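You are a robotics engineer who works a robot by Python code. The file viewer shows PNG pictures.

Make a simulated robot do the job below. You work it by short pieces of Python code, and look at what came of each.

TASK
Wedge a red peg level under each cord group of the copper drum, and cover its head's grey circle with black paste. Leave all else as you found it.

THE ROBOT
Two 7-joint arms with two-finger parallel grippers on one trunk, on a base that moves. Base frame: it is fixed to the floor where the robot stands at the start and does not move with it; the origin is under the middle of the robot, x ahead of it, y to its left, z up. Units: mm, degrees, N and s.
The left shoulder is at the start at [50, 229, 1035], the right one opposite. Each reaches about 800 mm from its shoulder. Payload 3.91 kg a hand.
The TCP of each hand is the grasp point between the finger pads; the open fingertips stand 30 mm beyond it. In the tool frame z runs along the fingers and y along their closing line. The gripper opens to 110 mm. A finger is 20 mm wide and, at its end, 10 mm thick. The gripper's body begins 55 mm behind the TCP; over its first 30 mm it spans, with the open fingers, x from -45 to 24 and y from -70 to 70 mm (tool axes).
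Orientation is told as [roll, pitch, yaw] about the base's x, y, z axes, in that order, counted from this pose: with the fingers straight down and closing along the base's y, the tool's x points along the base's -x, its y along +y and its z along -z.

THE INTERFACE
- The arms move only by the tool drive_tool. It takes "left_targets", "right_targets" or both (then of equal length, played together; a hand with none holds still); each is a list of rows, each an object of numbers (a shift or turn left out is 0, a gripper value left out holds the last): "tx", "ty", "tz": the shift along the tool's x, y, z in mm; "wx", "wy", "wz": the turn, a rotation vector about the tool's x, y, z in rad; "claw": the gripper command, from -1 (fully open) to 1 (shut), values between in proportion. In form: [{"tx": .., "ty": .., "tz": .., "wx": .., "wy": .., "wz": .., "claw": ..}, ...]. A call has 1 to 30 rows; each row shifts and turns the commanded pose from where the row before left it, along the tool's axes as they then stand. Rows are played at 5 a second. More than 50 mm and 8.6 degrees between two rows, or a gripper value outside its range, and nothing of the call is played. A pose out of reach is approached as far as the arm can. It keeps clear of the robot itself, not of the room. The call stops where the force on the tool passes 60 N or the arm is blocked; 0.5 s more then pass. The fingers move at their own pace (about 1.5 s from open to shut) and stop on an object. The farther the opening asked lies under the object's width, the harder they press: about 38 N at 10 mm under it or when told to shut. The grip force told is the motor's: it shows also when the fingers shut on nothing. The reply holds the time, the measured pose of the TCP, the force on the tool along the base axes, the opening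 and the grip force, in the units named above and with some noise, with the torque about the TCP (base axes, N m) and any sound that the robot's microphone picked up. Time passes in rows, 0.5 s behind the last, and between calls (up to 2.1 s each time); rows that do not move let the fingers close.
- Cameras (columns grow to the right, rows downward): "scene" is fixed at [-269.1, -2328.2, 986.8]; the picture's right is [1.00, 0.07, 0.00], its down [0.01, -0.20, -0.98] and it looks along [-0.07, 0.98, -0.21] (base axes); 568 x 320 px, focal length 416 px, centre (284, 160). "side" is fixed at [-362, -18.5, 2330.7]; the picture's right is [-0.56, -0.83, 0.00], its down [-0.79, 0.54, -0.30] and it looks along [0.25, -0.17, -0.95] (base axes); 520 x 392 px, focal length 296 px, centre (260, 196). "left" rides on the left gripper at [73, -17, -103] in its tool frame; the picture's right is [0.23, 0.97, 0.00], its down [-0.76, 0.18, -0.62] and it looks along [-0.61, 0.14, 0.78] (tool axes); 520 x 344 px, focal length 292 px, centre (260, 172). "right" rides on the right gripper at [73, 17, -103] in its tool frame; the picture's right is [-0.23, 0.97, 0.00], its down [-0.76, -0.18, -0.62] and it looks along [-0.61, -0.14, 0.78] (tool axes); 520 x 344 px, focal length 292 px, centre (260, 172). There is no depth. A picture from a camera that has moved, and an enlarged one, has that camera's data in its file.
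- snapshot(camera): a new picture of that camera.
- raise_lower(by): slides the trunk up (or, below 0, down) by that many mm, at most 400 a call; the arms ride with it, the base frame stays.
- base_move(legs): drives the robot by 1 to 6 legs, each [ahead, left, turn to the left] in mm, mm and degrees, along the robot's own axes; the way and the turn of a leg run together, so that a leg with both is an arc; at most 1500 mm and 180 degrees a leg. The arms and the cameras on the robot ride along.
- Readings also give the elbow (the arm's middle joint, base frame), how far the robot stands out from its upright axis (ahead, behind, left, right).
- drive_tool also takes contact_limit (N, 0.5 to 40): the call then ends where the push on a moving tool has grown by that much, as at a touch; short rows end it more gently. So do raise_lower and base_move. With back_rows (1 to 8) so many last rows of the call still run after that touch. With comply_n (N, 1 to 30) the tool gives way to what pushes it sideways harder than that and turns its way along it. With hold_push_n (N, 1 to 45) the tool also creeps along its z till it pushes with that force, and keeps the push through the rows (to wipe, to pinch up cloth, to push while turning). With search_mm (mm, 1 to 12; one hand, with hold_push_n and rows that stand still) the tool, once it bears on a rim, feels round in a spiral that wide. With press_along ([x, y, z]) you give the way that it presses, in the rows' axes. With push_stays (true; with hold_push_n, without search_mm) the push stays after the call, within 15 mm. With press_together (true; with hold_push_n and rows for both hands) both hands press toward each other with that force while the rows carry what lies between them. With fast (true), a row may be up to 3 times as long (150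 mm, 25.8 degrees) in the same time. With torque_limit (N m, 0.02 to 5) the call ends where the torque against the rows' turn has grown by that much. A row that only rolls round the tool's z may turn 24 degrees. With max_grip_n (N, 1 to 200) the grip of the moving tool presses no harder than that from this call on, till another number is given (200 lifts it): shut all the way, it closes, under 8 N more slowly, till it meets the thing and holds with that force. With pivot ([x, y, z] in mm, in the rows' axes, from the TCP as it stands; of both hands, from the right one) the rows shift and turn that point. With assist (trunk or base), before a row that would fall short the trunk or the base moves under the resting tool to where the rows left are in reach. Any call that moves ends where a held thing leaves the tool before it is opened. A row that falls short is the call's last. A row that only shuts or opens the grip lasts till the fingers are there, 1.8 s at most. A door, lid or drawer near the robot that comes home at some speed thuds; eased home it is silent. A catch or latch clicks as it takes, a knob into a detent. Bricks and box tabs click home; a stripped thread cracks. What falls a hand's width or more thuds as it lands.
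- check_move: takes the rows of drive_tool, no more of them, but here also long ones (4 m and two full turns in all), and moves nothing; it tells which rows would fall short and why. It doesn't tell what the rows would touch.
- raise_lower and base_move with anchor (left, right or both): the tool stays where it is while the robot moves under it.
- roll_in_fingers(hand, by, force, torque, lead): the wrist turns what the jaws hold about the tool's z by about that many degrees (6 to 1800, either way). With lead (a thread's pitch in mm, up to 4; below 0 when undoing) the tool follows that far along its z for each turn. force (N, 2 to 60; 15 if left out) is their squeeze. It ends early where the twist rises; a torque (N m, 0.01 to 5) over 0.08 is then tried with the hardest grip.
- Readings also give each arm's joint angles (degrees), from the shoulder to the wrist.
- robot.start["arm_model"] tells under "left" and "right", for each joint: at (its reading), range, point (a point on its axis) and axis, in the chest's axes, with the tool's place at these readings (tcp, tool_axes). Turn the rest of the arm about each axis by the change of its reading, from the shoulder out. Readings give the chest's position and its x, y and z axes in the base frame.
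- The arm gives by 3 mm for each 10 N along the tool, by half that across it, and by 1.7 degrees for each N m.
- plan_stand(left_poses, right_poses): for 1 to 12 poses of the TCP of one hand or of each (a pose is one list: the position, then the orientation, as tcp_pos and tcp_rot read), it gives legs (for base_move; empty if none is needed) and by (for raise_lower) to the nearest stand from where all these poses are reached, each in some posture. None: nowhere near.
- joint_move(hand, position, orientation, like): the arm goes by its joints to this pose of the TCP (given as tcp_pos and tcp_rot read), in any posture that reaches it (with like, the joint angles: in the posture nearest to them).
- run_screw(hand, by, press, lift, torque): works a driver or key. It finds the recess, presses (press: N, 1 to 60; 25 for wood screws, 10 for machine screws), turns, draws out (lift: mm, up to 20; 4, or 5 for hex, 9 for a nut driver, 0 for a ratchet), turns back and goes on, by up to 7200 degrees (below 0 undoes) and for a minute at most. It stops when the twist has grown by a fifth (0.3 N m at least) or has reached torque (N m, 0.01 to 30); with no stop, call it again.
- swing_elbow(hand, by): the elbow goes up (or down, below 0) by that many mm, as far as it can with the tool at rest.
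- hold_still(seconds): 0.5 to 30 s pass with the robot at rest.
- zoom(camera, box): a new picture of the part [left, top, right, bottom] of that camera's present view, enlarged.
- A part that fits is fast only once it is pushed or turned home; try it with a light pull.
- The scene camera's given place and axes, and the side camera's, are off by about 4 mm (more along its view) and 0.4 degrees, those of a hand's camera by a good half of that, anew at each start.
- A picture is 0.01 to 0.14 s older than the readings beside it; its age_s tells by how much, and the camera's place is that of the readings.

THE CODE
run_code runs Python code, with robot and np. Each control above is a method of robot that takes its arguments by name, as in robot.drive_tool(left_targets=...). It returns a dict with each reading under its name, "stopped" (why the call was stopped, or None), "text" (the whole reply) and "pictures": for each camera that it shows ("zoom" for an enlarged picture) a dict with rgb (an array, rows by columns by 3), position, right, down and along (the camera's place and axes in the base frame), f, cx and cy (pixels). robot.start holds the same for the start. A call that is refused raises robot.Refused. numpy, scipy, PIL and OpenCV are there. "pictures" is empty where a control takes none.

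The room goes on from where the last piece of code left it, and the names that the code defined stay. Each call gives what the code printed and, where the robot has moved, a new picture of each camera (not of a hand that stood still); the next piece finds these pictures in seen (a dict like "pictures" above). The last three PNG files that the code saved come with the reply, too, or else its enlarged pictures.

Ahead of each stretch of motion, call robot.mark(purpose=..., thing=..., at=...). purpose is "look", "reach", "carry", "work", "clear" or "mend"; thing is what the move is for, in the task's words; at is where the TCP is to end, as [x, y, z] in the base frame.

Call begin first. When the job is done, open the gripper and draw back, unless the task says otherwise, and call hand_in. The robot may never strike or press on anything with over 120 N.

Request:
begin()

```text
The code runs in /workdir/runs/start0.
clock: 0.0
left_tcp_pos: [474.1, 77.1, 1005.9]
left_tcp_rot: [0.0, -0.1, 0.0]
left_wrist_force: [-0.3, -0.2, 0.3]
left_wrist_torque: [-0.02, 0.02, 0.01]
left_finger_gap: 110.1
left_gripper_force: 0.0
left_joint angles: [95.4, 20.0, -67.6, 84.4, 93.0, -114.5, 66.1]
left_elbow: [345.4, 320.0, 1069.7]
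right_tcp_pos: [330.6, -253.8, 1093.7]
right_tcp_rot: [0.0, 0.0, 0.0]
right_wrist_force: [-0.3, -0.2, 0.7]
right_wrist_torque: [0.0, 0.03, 0.03]
right_finger_gap: 110.2
right_gripper_force: 0.2
right_joint angles: [-10.3, 132.8, 40.9, 111.6, -41.6, 93.9, -136.8]
right_elbow: [103.9, -446.3, 1247.8]
trunk travel left (down, up): [-255.0, 248.0]
robot x, y, heading: [-1.0, 3.5, -0.0]
stands out: [519.0, 295.0, 388.0, 522.0]
chest position: [-0.7, 0.2, 1035.3]
chest axes: [[1.0, 0.0, 0.0], [0.0, 1.0, 0.0], [0.0, 0.0, 1.0]]
at 0 s; pictures: scene, right, left, side
```

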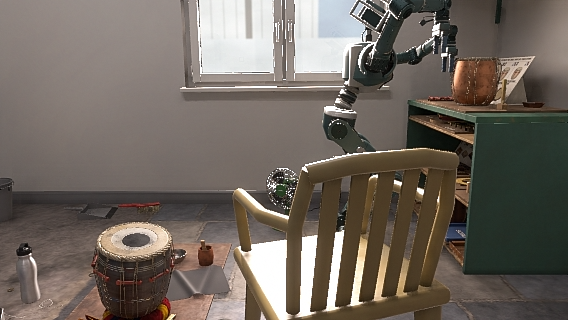

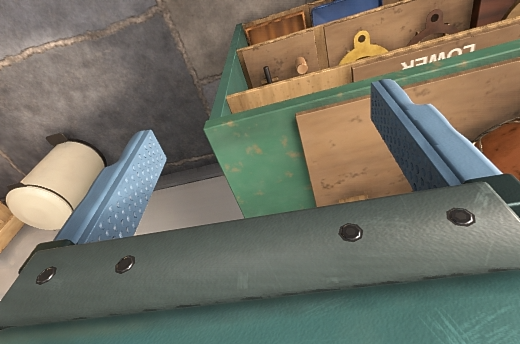

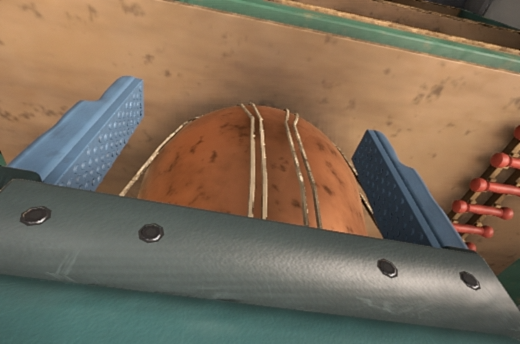

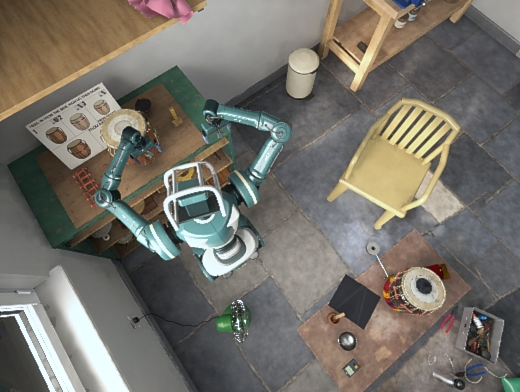

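```python
from PIL import Image
import json
def save(p,name): Image.fromarray(p['rgb']).save(name)
def Z(cam,box,name):
    r=robot.zoom(camera=cam,box=box); p=r['pictures']['zoom']; save(p,name); return p
z1=Z('side',[20,70,130,180],'z1.png')
z2=Z('side',[60,80,200,220],'z2.png')
z3=Z('scene',[420,30,560,130],'z3.png')
print(z1['rgb'].shape,{k:v for k,v in z1.items() if k!='rgb'})
print(robot.start['arm_model'])
print(robot.start.keys())
```

```text
(392, 520, 3) {'position': array([-362. ,  -18.5, 2330.7]), 'right': array([-0.5633, -0.8263,  0.    ]), 'down': array([-0.7885,  0.5376, -0.2987]), 'along': array([ 0.2468, -0.1683, -0.9543]), 'f': 1054.7, 'cx': 919.3, 'cy': 449.0, 'age_s': 0.062}
{'left': {'at': [95.38, 20.0, -67.62, 84.39, 93.02, -114.55, 66.07], 'range': [[-66.0, 170.0], [-23.0, 147.0], [-147.0, 147.0], [2.0, 144.0], [-164.0, 164.0], [-115.0, 115.0], [-172.0, 172.0]], 'point': [[50.0, 164.6, 0.0], [50.0, 229.0, 0.0], [137.0, 260.8, 8.2], [345.6, 317.6, 35.5], [399.1, 246.3, 76.3], [474.5, 76.7, 161.0], [474.4, 76.7, 106.0]], 'axis': [[0.0, -1.0, 0.0], [-0.0937, 0.0, 0.9956], [-0.9356, -0.342, -0.088], [0.2163, -0.3578, -0.9084], [-0.3692, 0.8314, -0.4153], [-0.914, -0.4058, 0.0002], [0.0002, 0.0, 1.0]], 'slides': [False, False, False, False, False, False, False], 'tcp': [474.4, 76.7, -29.0], 'tool_axes': [[-1.0, -0.0001, 0.0002], [-0.0001, 1.0, 0.0], [-0.0002, 0.0, -1.0]]}, 'right': {'at': [-10.26, 132.79, 40.9, 111.56, -41.57, 93.89, -136.77], 'range': [[-66.0, 170.0], [-23.0, 147.0], [-147.0, 147.0], [2.0, 144.0], [-164.0, 164.0], [-115.0, 115.0], [-172.0, 172.0]], 'point': [[50.0, -164.6, 0.0], [50.0, -229.0, 0.0], [61.3, -297.3, 62.2], [104.1, -447.6, 214.0], [182.2, -392.4, 235.5], [330.5, -253.0, 249.5], [330.5, -252.9, 194.5]], 'axis': [[0.0, -1.0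, 0.0], [-0.984, 0.0, 0.1781], [0.121, -0.7339, 0.6684], [-0.5455, 0.5135, 0.6624], [0.7268, 0.6834, 0.0688], [-0.685, 0.7285, 0.0007], [0.0003, 0.0012, -1.0]], 'slides': [False, False, False, False, False, False, False], 'tcp': [330.5, -252.8, 59.5], 'tool_axes': [[-1.0, -0.0001, -0.0003], [-0.0001, 1.0, 0.0012], [0.0003, 0.0012, -1.0]]}}
dict_keys(['stopped', 'text', 'clock', 'left_tcp_pos', 'left_tcp_rot', 'left_wrist_force', 'left_wrist_torque', 'left_finger_gap', 'left_gripper_force', 'left_joint angles', 'left_elbow', 'right_tcp_pos', 'right_tcp_rot', 'right_wrist_force', 'right_wrist_torque', 'right_finger_gap', 'right_gripper_force', 'right_joint angles', 'right_elbow', 'trunk travel left (down, up)', 'robot x, y, heading', 'stands out', 'chest position', 'chest axes', 'pictures', 'arm_model'])
at 0 s; pictures: z1.png, z2.png, z3.png
```

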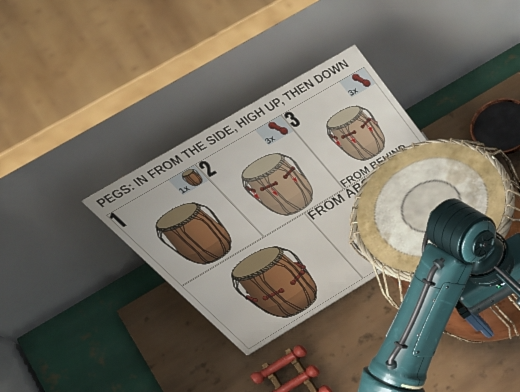

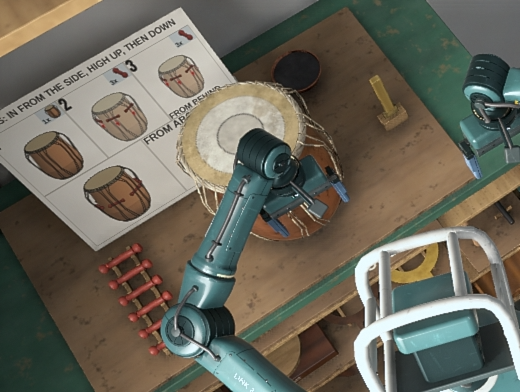

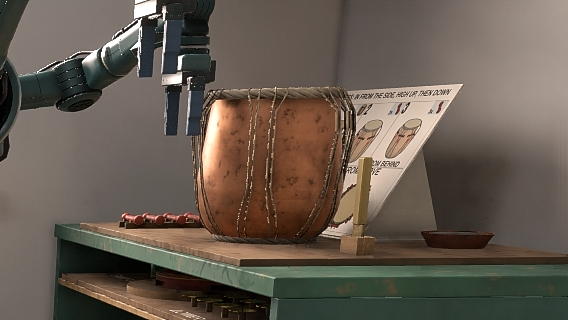

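```python
def up(p,name,s=2):
    im=Image.fromarray(p['rgb']); im.resize((im.width*s,im.height*s),Image.LANCZOS).save(name)
def Z(cam,box,name,s=2):
    r=robot.zoom(camera=cam,box=box); p=r['pictures']['zoom']; up(p,name,s); return p
z1=Z('side',[38,90,118,170],'z1.png')
z2=Z('scene',[440,48,540,112],'z2.png')
z3=Z('scene',[490,50,550,110],'z3.png')
```

```text
at 0 s; pictures: z1.png, z2.png, z3.png
```

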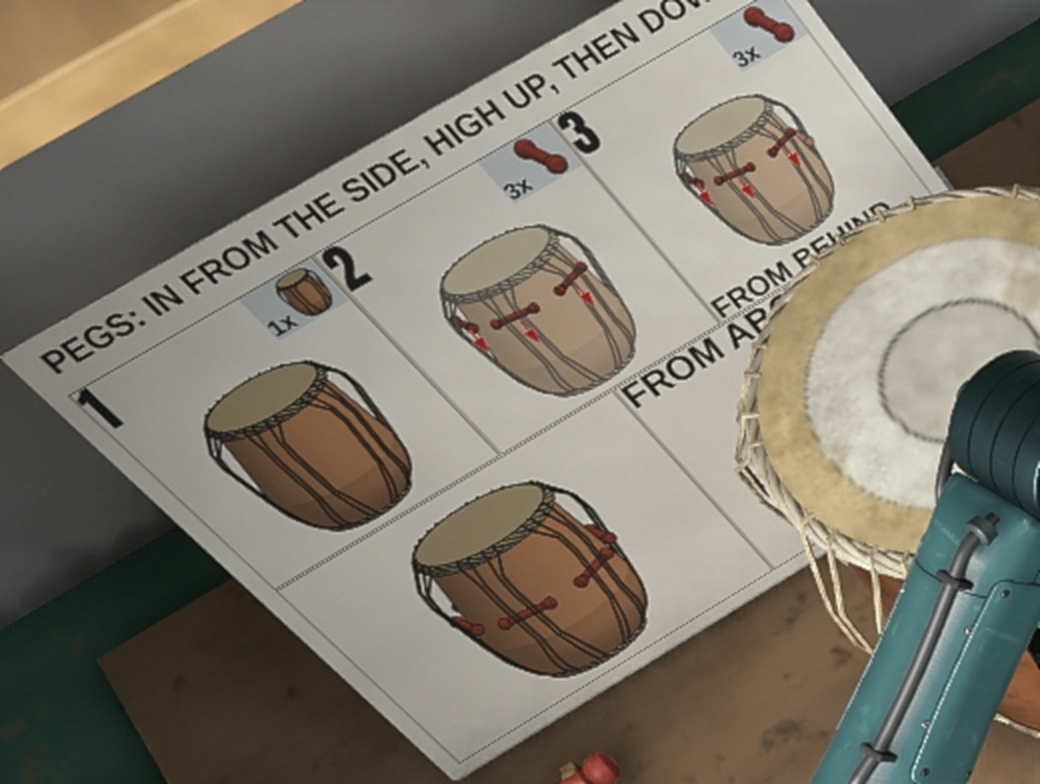

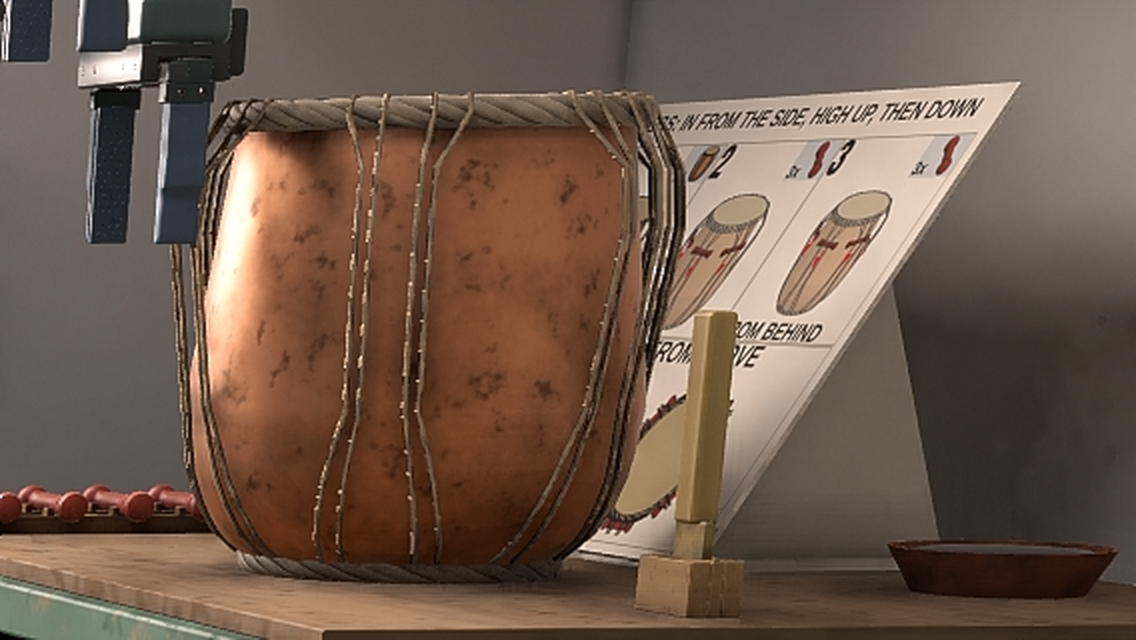

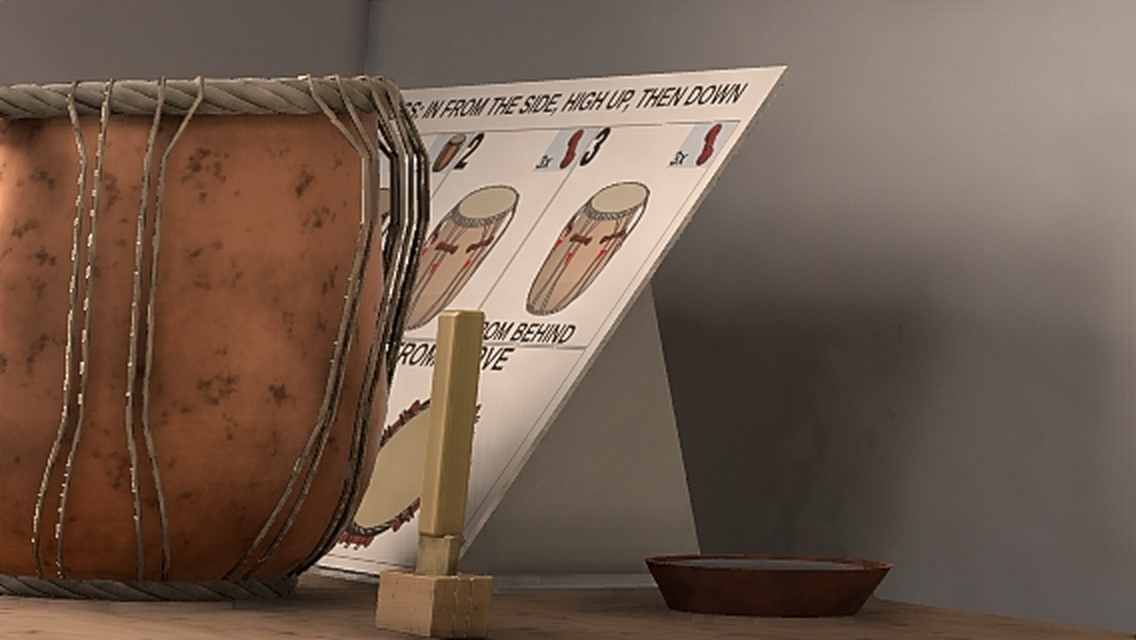

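```python
zs_peg=Z('side',[60,160,115,215],'z1.png')
zs_drum=Z('side',[92,100,168,172],'z2.png')
zs_tool=Z('side',[125,85,195,140],'z3.png')
zc_drum=z2; zc_tool=z3
```

```text
at 0 s; pictures: z1.png, z2.png, z3.png
```

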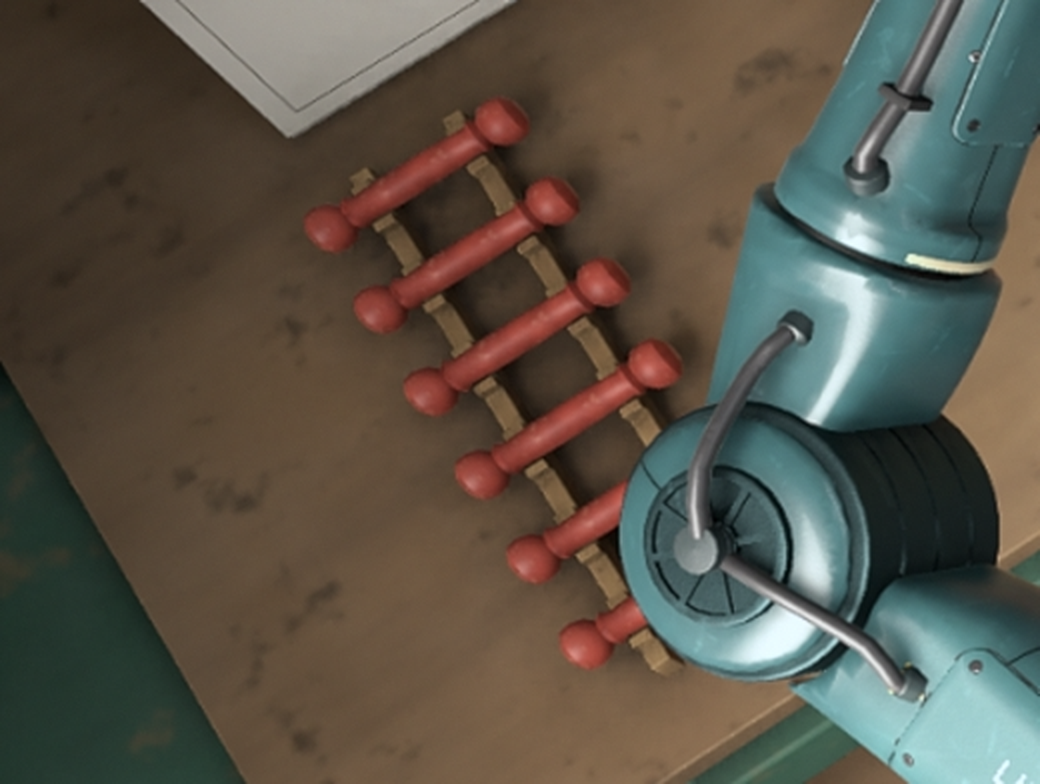

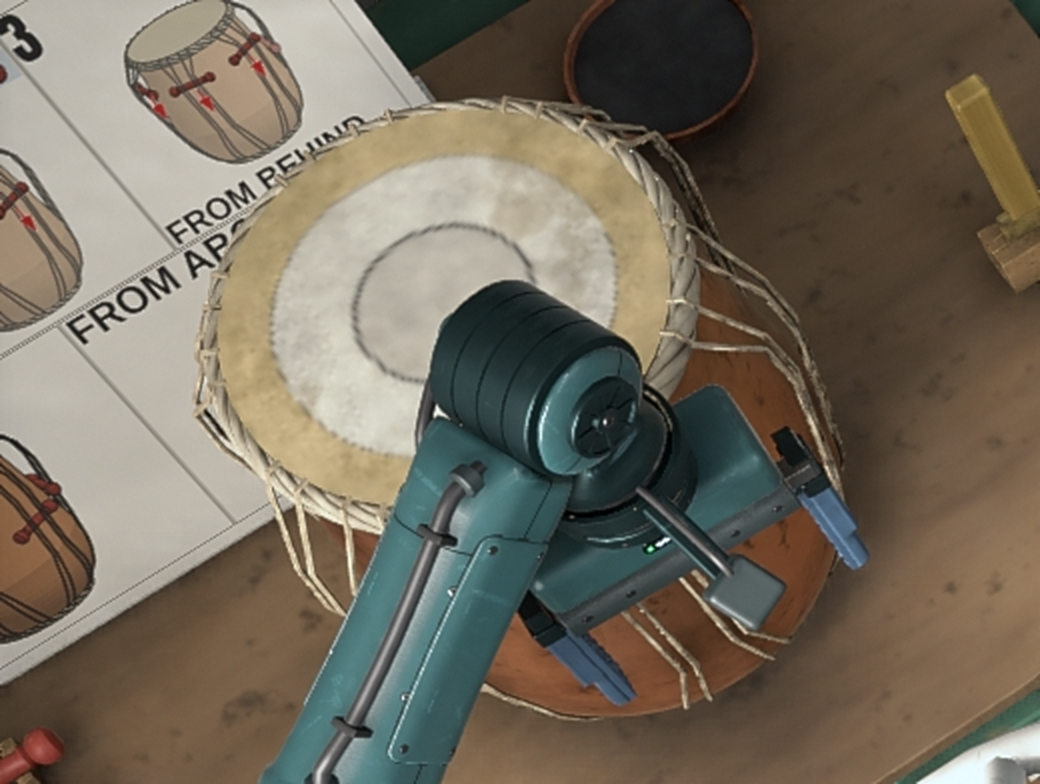

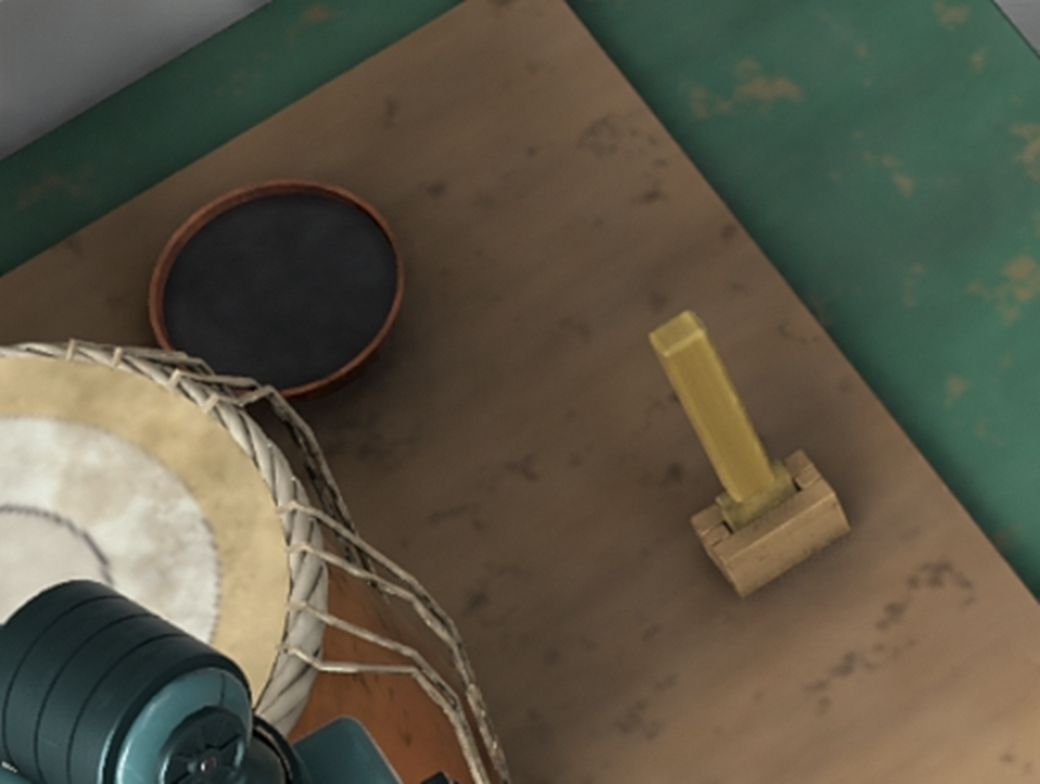

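```python
def ray(p,u,v,s=1):
    u=u/s; v=v/s
    d=np.array(p['along'])+np.array(p['right'])*(u-p['cx'])/p['f']+np.array(p['down'])*(v-p['cy'])/p['f']
    return np.array(p['position'],float), d/np.linalg.norm(d)
def tri(*rs):
    A=np.zeros((3,3));b=np.zeros(3)
    for o,d in rs:
        M=np.eye(3)-np.outer(d,d);A+=M;b+=M@o
    x=np.linalg.solve(A,b)
    return x,[float(np.linalg.norm(np.cross(x-o,d))) for o,d in rs]
def onz(r,z):
    o,d=r; return o+d*(z-o[2])/d[2]
def proj(p,X,s=1):
    X=np.atleast_2d(X)-np.array(p['position'])
    z=X@np.array(p['along'])
    return np.stack([(X@np.array(p['right']))/z*p['f']+p['cx'],(X@np.array(p['down']))/z*p['f']+p['cy']],1)*s
np.set_printoptions(precision=1,suppress=True)
print('tool top',tri(ray(zs_tool,678,333,2),ray(zc_tool,461,312,2)))
print('dish rim',tri(ray(zs_tool,276,290,2),ray(zc_tool,768,561,2)))
print('block top',tri(ray(zs_tool,760,508,2),ray(zc_tool,436,575,2)))
print('head',tri(ray(zs_drum,444,303,2),ray(zc_drum,437,96,2)))
for k,p in robot.start['pictures'].items(): print(k,{a:b for a,b in p.items() if a!='rgb'})
zl=Z('left',[100,80,400,260],'z1.png')
zl2=Z('left',[400,110,520,260],'z2.png')
zc_peg=Z('scene',[415,85,465,110],'z3.png')
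```

```text
tool top (array([ 673.6, -145.3,  953.5]), [2.1419852606352414, 2.141985260635277])
dish rim (array([880.7, -30.4, 829.7]), [4.4644007892461115, 4.464400789246069])
block top (array([ 675.2, -144. ,  831.3]), [2.5201696783296894, 2.5201696783297165])
head (array([ 623.3,  109.9, 1067.3]), [1.7184631709139817, 1.718463170913701])
scene {'position': array([ -269.1, -2328.2,   986.8]), 'right': array([1. , 0.1, 0. ]), 'down': array([ 0. , -0.2, -1. ]), 'along': array([-0.1,  1. , -0.2]), 'f': 416.0, 'cx': 284.0, 'cy': 160.0, 'age_s': 0.051}
right {'position': array([ 257.4, -236.4, 1197.1]), 'right': array([0.2, 1. , 0. ]), 'down': array([ 0.8, -0.2,  0.6]), 'along': array([ 0.6, -0.1, -0.8]), 'f': 291.7, 'cx': 260.0, 'cy': 172.0, 'age_s': 0.029}
left {'position': array([ 401.7,   58.8, 1108.7]), 'right': array([-0.2,  1. ,  0. ]), 'down': array([0.8, 0.2, 0.6]), 'along': array([ 0.6,  0.1, -0.8]), 'f': 291.7, 'cx': 260.0, 'cy': 172.0, 'age_s': 0.021}
side {'position': array([-362. ,  -18.5, 2330.7]), 'right': array([-0.6, -0.8,  0. ]), 'down': array([-0.8,  0.5, -0.3]), 'along': array([ 0.2, -0.2, -1. ]), 'f': 296.0, 'cx': 260.0, 'cy': 196.0, 'age_s': 0.062}
at 0 s; pictures: z1.png, z2.png, z3.png
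```

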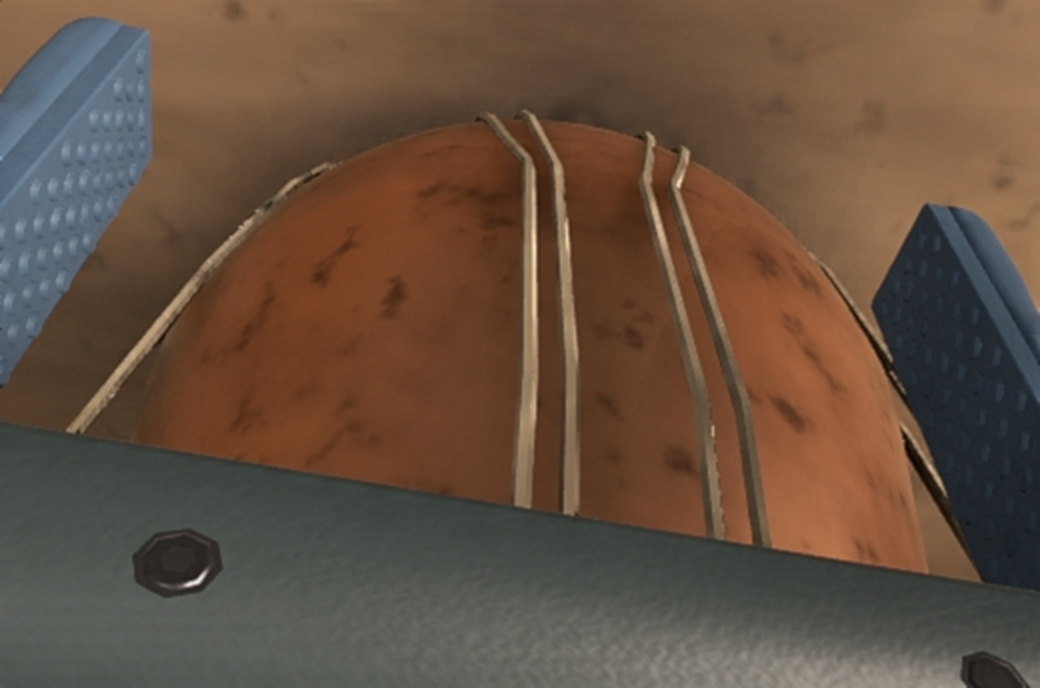

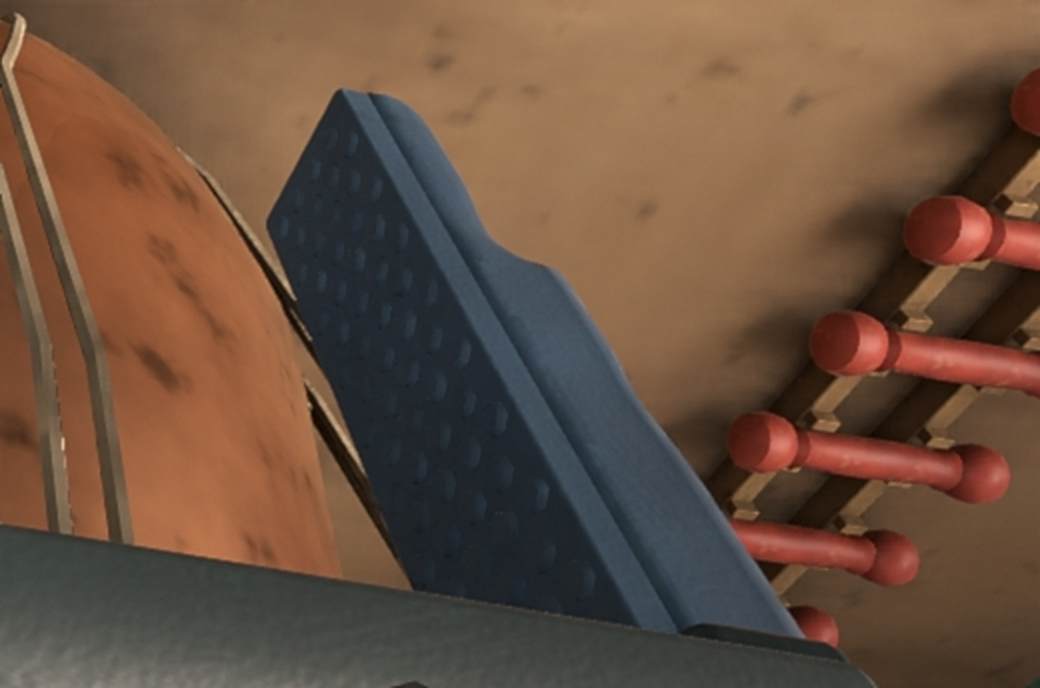

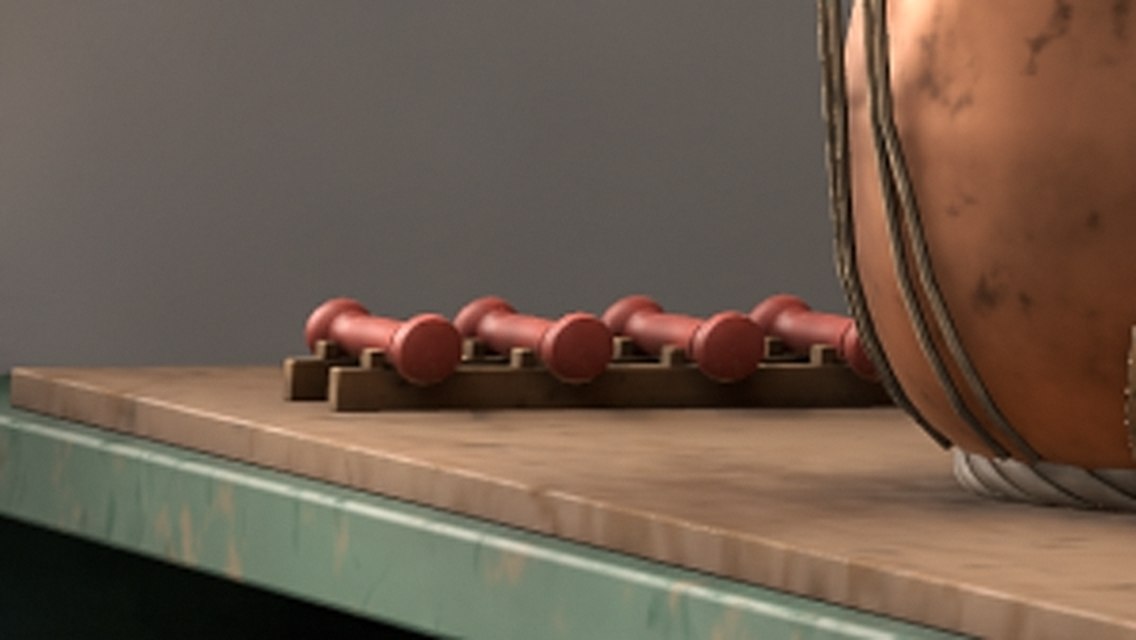

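```python
sf={5:(330,228),4:(379,309),3:(429,391),2:(481,475),1:(533,558),0:(586,644)}
sn={5:(502,123),4:(552,202),3:(603,283),2:(654,364)}
cn={0:(424,348),1:(575,347),2:(725,346)}
cf={0:(338,329),1:(487,328),2:(635,327),3:(783,326)}
ln={1:(947,231),2:(848,343),3:(762,442)}
lf={3:(979,473),4:(890,558),5:(811,631)}
for nm,(a,b,c) in {'near':(sn,cn,ln),'far':(sf,cf,lf)}.items():
    for i in range(6):
        rs=[ray(p,*d[i],2) for p,d in ((zs_peg,a),(zc_peg,b),(zl2,c)) if i in d]
        if len(rs)>1: print(nm,i,[i in d for d in (a,b,c)],*map(np.array,tri(*rs)))
for i in range(6):
    print(i,onz(ray(zs_peg,*sf[i],2),828), onz(ray(zs_peg,*sn[i],2),828) if i in sn else '')
print('scale scene at peg', (np.array([480,320,828])-zc_peg['position'])@zc_peg['along']/zc_peg['f']/2)
print('scale side at peg', (np.array([600,370,828])-zs_peg['position'])@zs_peg['along']/zs_peg['f']/2)
# drum profile in scene
C=np.array([623.3,109.9,0])
o=np.array(zc_drum['position']); n=C-o; n[2]=0; n/=np.linalg.norm(n); t=np.array([n[1],-n[0],0])
def onplane(r,P,n):
    o,d=r; return o+d*((P-o)@n)/(d@n)
for nm,uv in dict(rimL=(213,115),rimR=(660,108),shTL=(238,135),shTR=(636,128),shL=(205,300),shL2=(191,390),shL3=(196,470),shL4=(215,530),botL=(238,563),botR=(563,570),cordR1=(684,165),cordR2=(683,222),cordR3=(645,400),shR=(640,250),shR2=(642,380),shR3=(620,480),cordL=(171,245),cordL2=(180,400)).items():
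    X=onplane(ray(zc_drum,*uv,2),C,n); print(nm,round((X-C)@t,1),round(X[2],1))
za=Z('scene',[470,52,510,80],'z1.png'); zb=Z('scene',[440,52,480,110],'z2.png')
```

```text
near 1 [False, True, True] [531.5 386.2 826.7] [6.2 6.2]
near 2 [True, True, True] [576.3 404.7 821.3] [ 6.   6.1 10.6]
near 3 [True, False, True] [633.5 418.7 799.2] [3.7 3.7]
far 0 [True, True, False] [484.6 476.8 825.4] [0.1 0.1]
far 1 [True, True, False] [526.7 478.9 825.5] [0.5 0.5]
far 2 [True, True, False] [568.4 481.3 825.6] [1.1 1.1]
far 3 [True, True, True] [614.2 480.  822.1] [5.7 5.7 9.8]
far 4 [True, False, True] [669.5 493.1 803.7] [3.8 3.8]
far 5 [True, False, True] [712.  495.  802.9] [4. 4.]
0 [483.  475.9 828. ] 
1 [524.7 478.2 828. ] 
2 [565.7 480.6 828. ] [569.7 408.3 828. ]
3 [607.5 482.9 828. ] [610.5 410.4 828. ]
4 [648.7 485.  828. ] [651.9 412.5 828. ]
5 [689.7 486.9 828. ] [692.8 414.6 828. ]
scale scene at peg 0.2714043521967324
scale side at peg 0.38067401279924146
rimL -112.9 1059.5
rimR 112.3 1060.4
shTL -99.0 1048.4
shTR 101.6 1050.0
shL -109.1 957.1
shL2 -112.6 906.5
shL3 -106.5 861.4
shL4 -93.7 827.6
botL -80.0 809.2
botR 87.8 810.4
cordR1 126.8 1030.1
cordR2 129.2 999.9
cordR3 119.8 904.3
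shR 109.7 985.0
shR2 117.3 915.1
shR3 111.5 860.6
cordL -129.5 987.7
cordL2 -118.1 900.8
at 0 s; pictures: z1.png, z2.png
```

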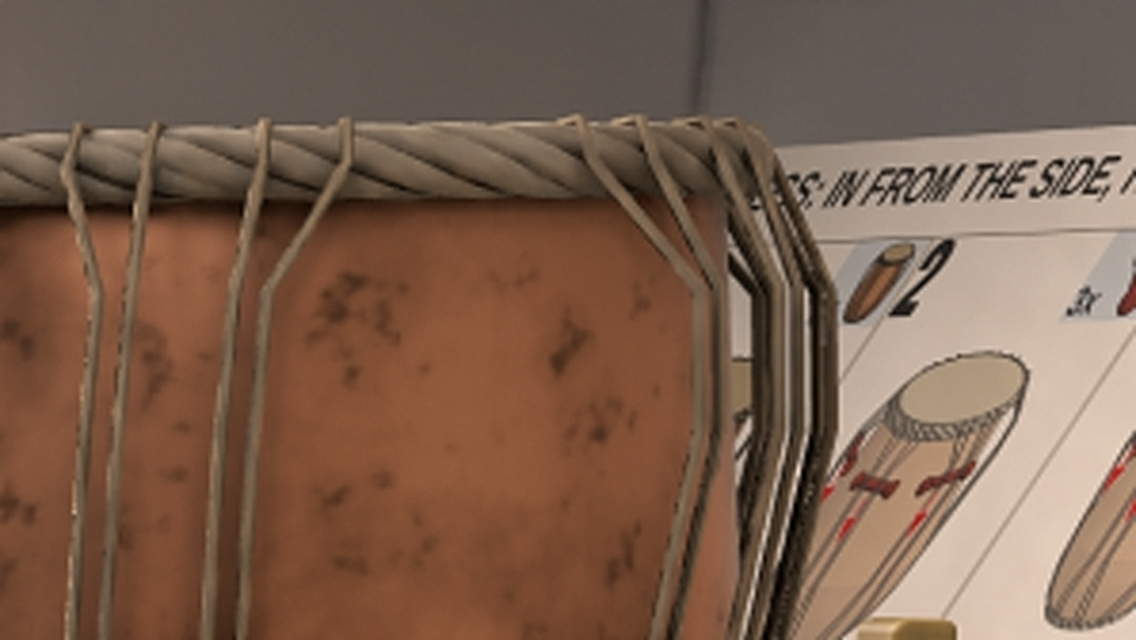

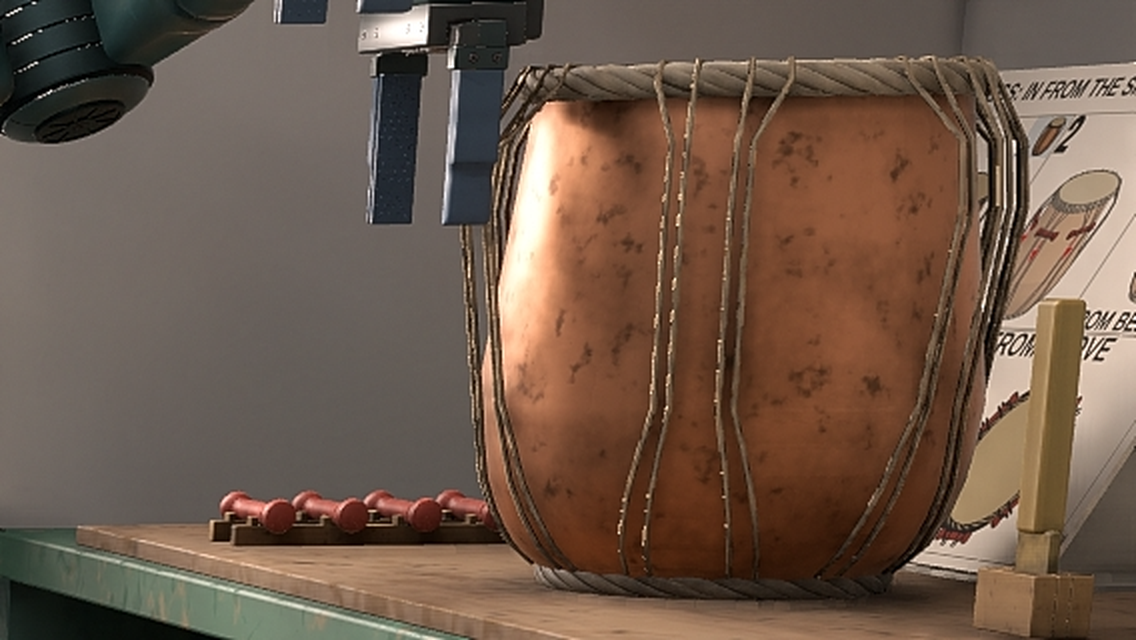

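```python
zc_f=Z('scene',[420,30,470,80],'z1.png')
zs_r=Z('side',[185,95,245,150],'z2.png')
zc_b=Z('scene',[300,80,500,280],'z3.png')
```

```text
at 0 s; pictures: z1.png, z2.png, z3.png
```

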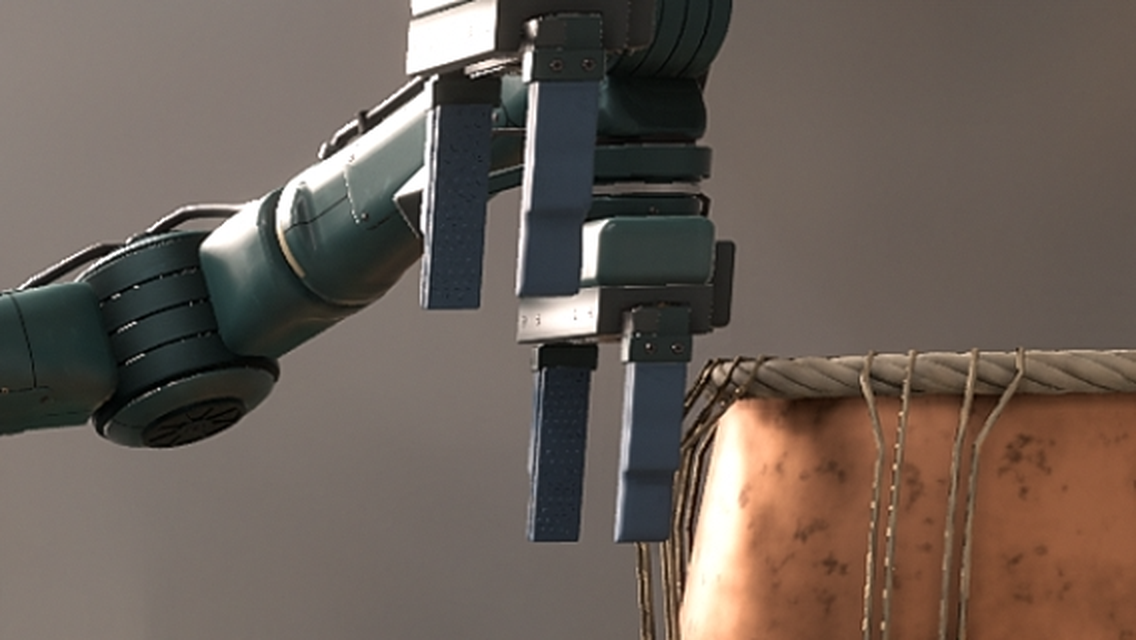

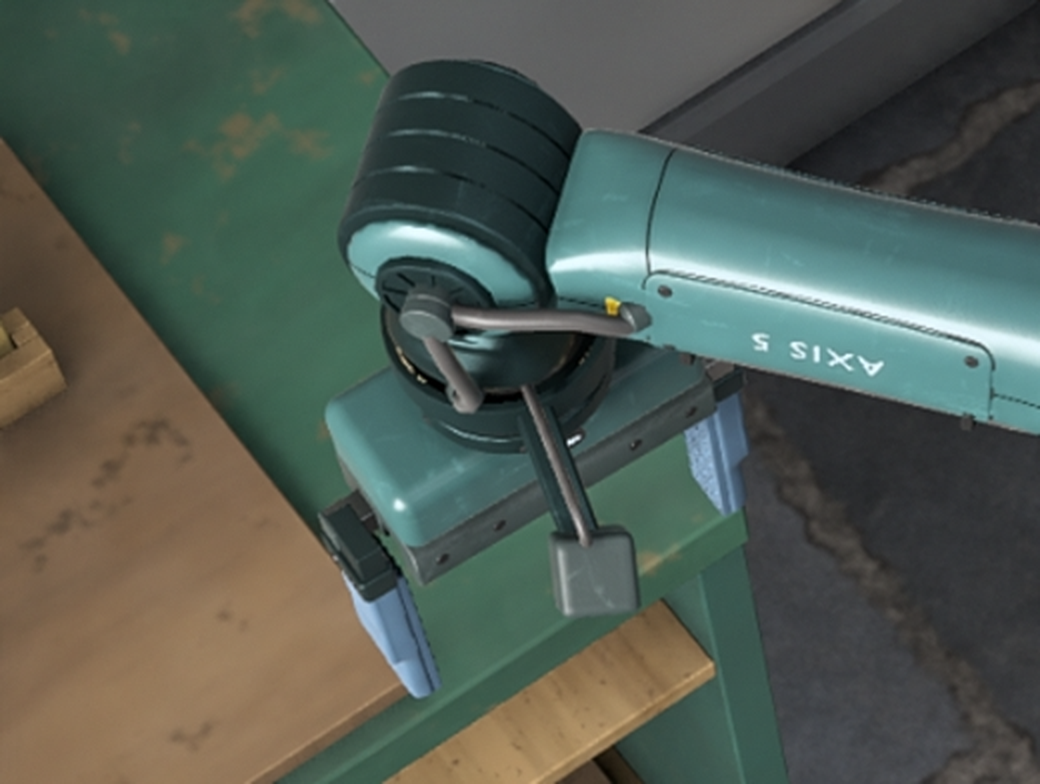

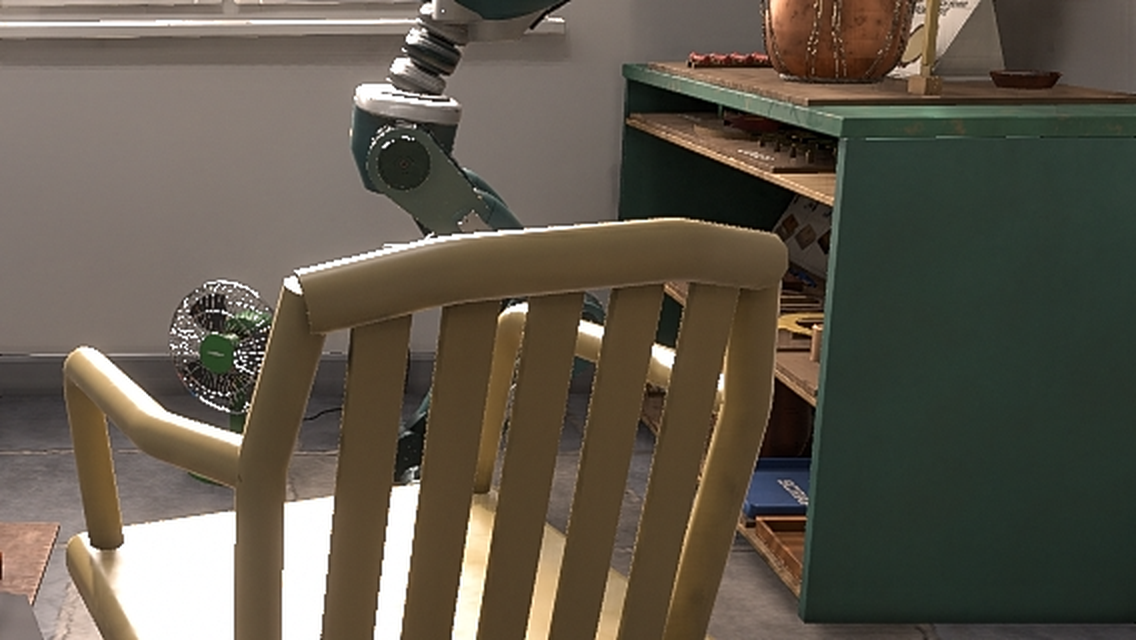

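```python
zs_b=Z('side',[130,140,300,300],'z1.png')
zs_l=Z('side',[120,130,175,172],'z2.png')
zs_all=Z('side',[0,50,250,270],'z3.png')
```

```text
at 0 s; pictures: z1.png, z2.png, z3.png
```

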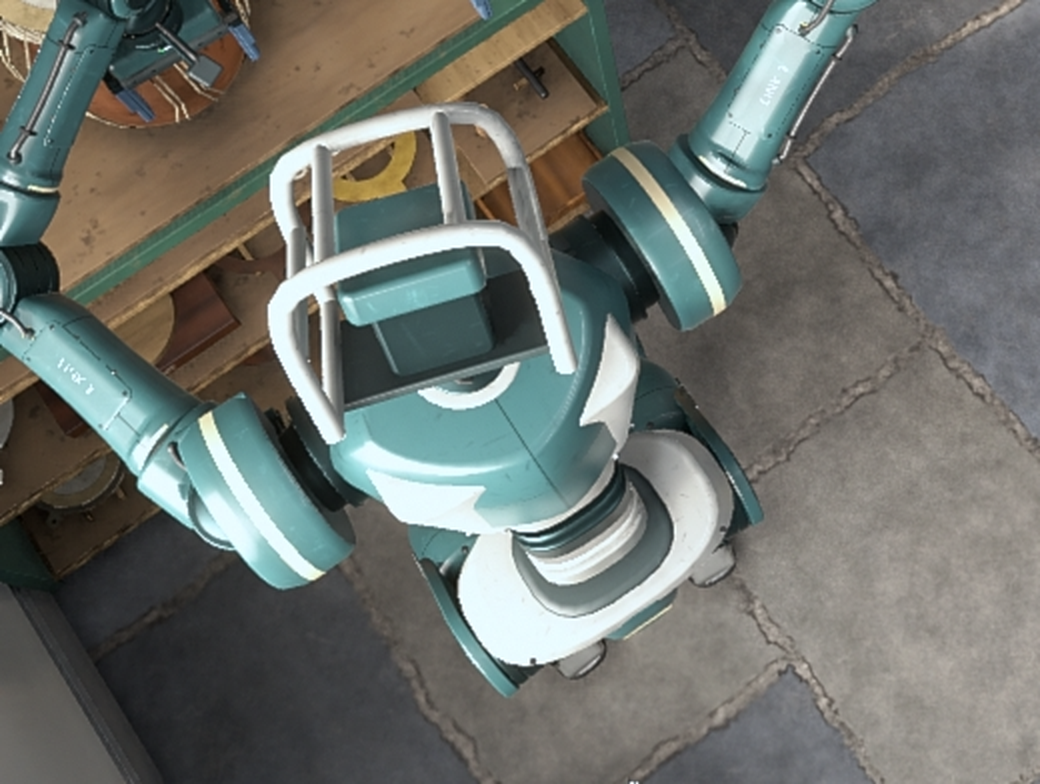

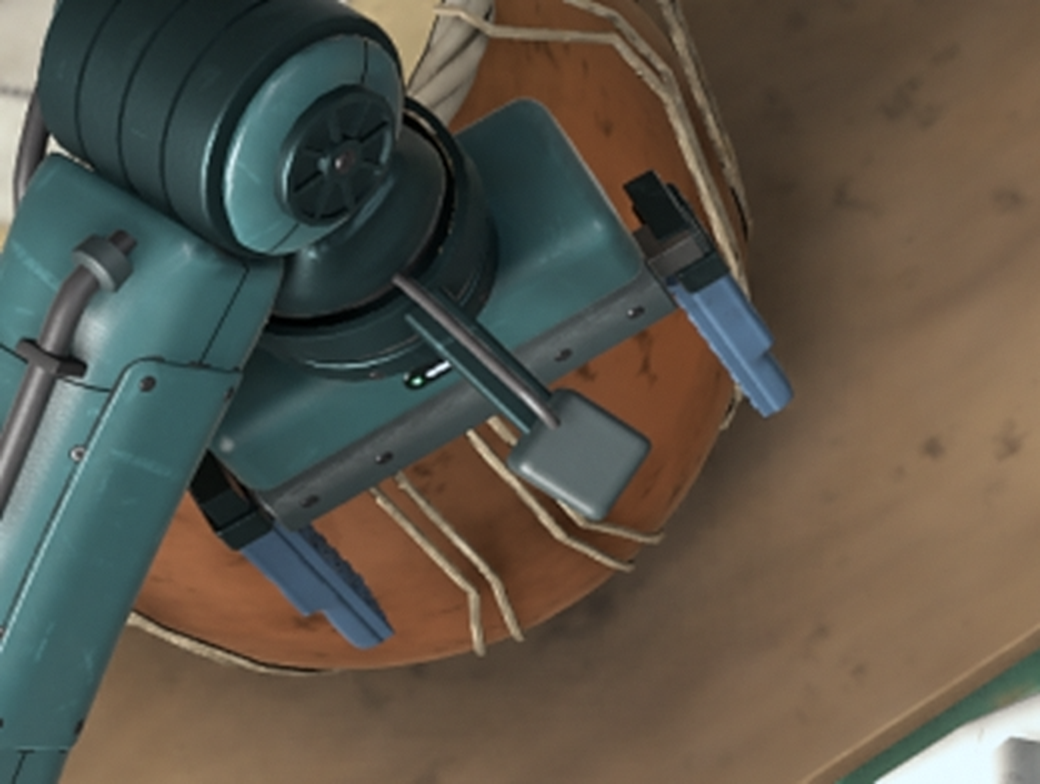

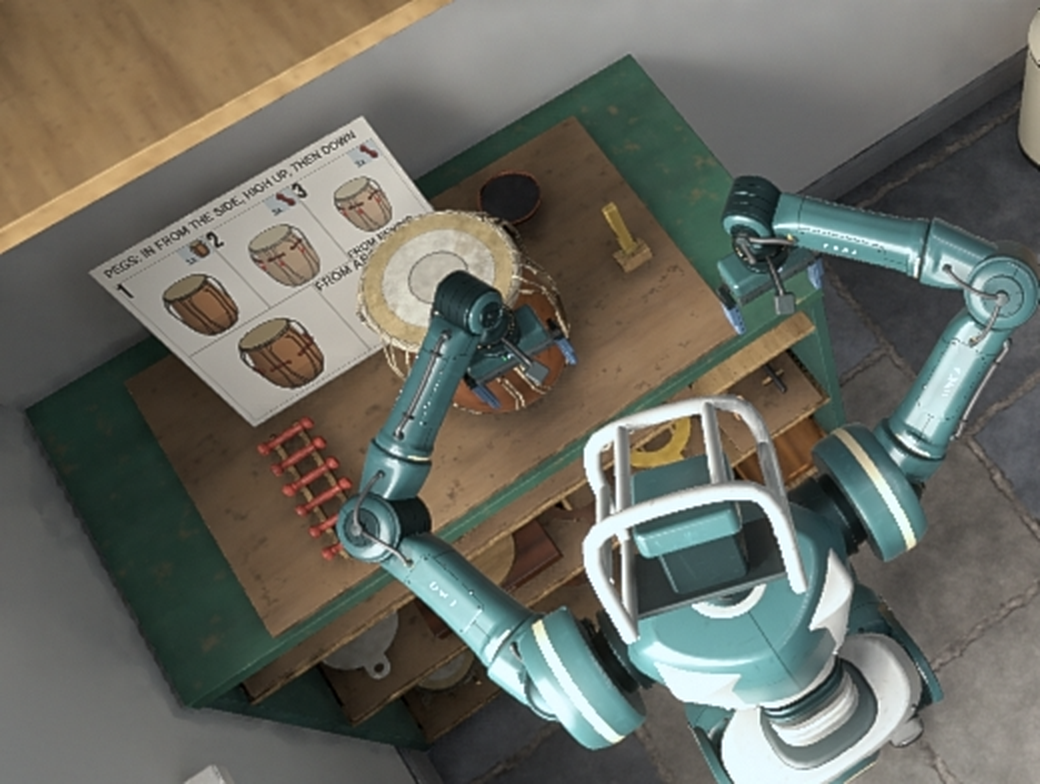

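```python
from scipy.spatial.transform import Rotation as Rot
from scipy.optimize import least_squares
R0=np.diag([-1.,1,-1])
def Rrpy(rpy): return Rot.from_euler('xyz',rpy,degrees=True).as_matrix()@R0
def rpyR(R): return Rot.from_matrix(R@R0.T).as_euler('xyz',degrees=True)
def corr(p,c):
    M=np.stack([p['right'],p['down'],p['along']],1)
    M2=M@Rot.from_rotvec(np.radians(c[3:6])).as_matrix()
    q=dict(p); q['position']=np.array(p['position'])+M@c[:3]; q['right'],q['down'],q['along']=M2.T
    return q
zr1=Z('right',[110,110,200,180],'z1.png'); zr2=Z('right',[340,65,430,135],'z2.png')
zl3=Z('left',[100,60,190,120],'z3.png')
known=[('scene',zc_f,(642,543),(474.1,17,975.9)),('scene',zc_f,(554,542),(474.1,137,975.9)),('scene',zc_f,(549,296),(330.6,-313.8,1063.7)),('scene',zc_f,(450,309),(330.6,-193.8,1063.7)),
('side',zs_l,(764,417),(464.1,22.1,975.9)),('side',zs_l,(394,634),(464.1,132.1,975.9)),('side',zs_r,(440,685),(320.6,-198.8,1063.7)),('side',zs_r,(721,515),(320.6,-308.8,1063.7)),
('left',zl,(150,30),(464.1,22.1,975.9)),('left',zl,(151,160),(484.1,22.1,975.9)),('left',zl2,(340,89),(464.1,132.1,975.9)),('left',zl2,(267,222),(484.1,132.1,975.9))]
for c,p,uv,X in known: print(c,uv,proj(p,np.array(X),2)[0], 'mm/px',round(np.linalg.norm(np.array(X)-p['position'])/p['f']/2,3))
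for p,X in ((zr1,(320.6,-308.8,1063.7)),(zr1,(340.6,-308.8,1063.7)),(zr2,(320.6,-198.8,1063.7)),(zr2,(340.6,-198.8,1063.7))): print(proj(p,np.array(X),2))
print(zl['position'],zl2['position'],zl3['position'],zl['along']*1000,zl2['along']*1000,zl3['along']*1000)
r=robot.snapshot(camera='left'); print(r['text'])
```

```text
scene (642, 543) [670.2 572.4] mm/px 0.462
scene (554, 542) [582.1 571. ] mm/px 0.484
scene (549, 296) [579.6 326.6] mm/px 0.395
scene (450, 309) [482.4 339.3] mm/px 0.417
side (764, 417) [770.1 398.1] mm/px 0.287
side (394, 634) [405.5 609.7] mm/px 0.289
side (440, 685) [455.6 670.5] mm/px 0.344
side (721, 515) [733.6 505.6] mm/px 0.348
left (150, 30) [184.5  42.8] mm/px 0.15
left (151, 160) [183.9 171.6] mm/px 0.159
left (340, 89) [350.   89.5] mm/px 0.123
left (267, 222) [276. 228.] mm/px 0.129
[[499.  197.5]]
[[655.7 492.3]]
[[353.9 181.5]]
[[355.2 544.1]]
[ 401.7   58.8 1108.7] [ 401.7   58.8 1108.7] [ 401.7   58.8 1108.7] [ 606.4  141.6 -782.5] [ 606.4  141.6 -782.5] [ 606.4  141.6 -782.5]
taken
at 0 s; pictures: z1.png, z2.png, z3.png
```

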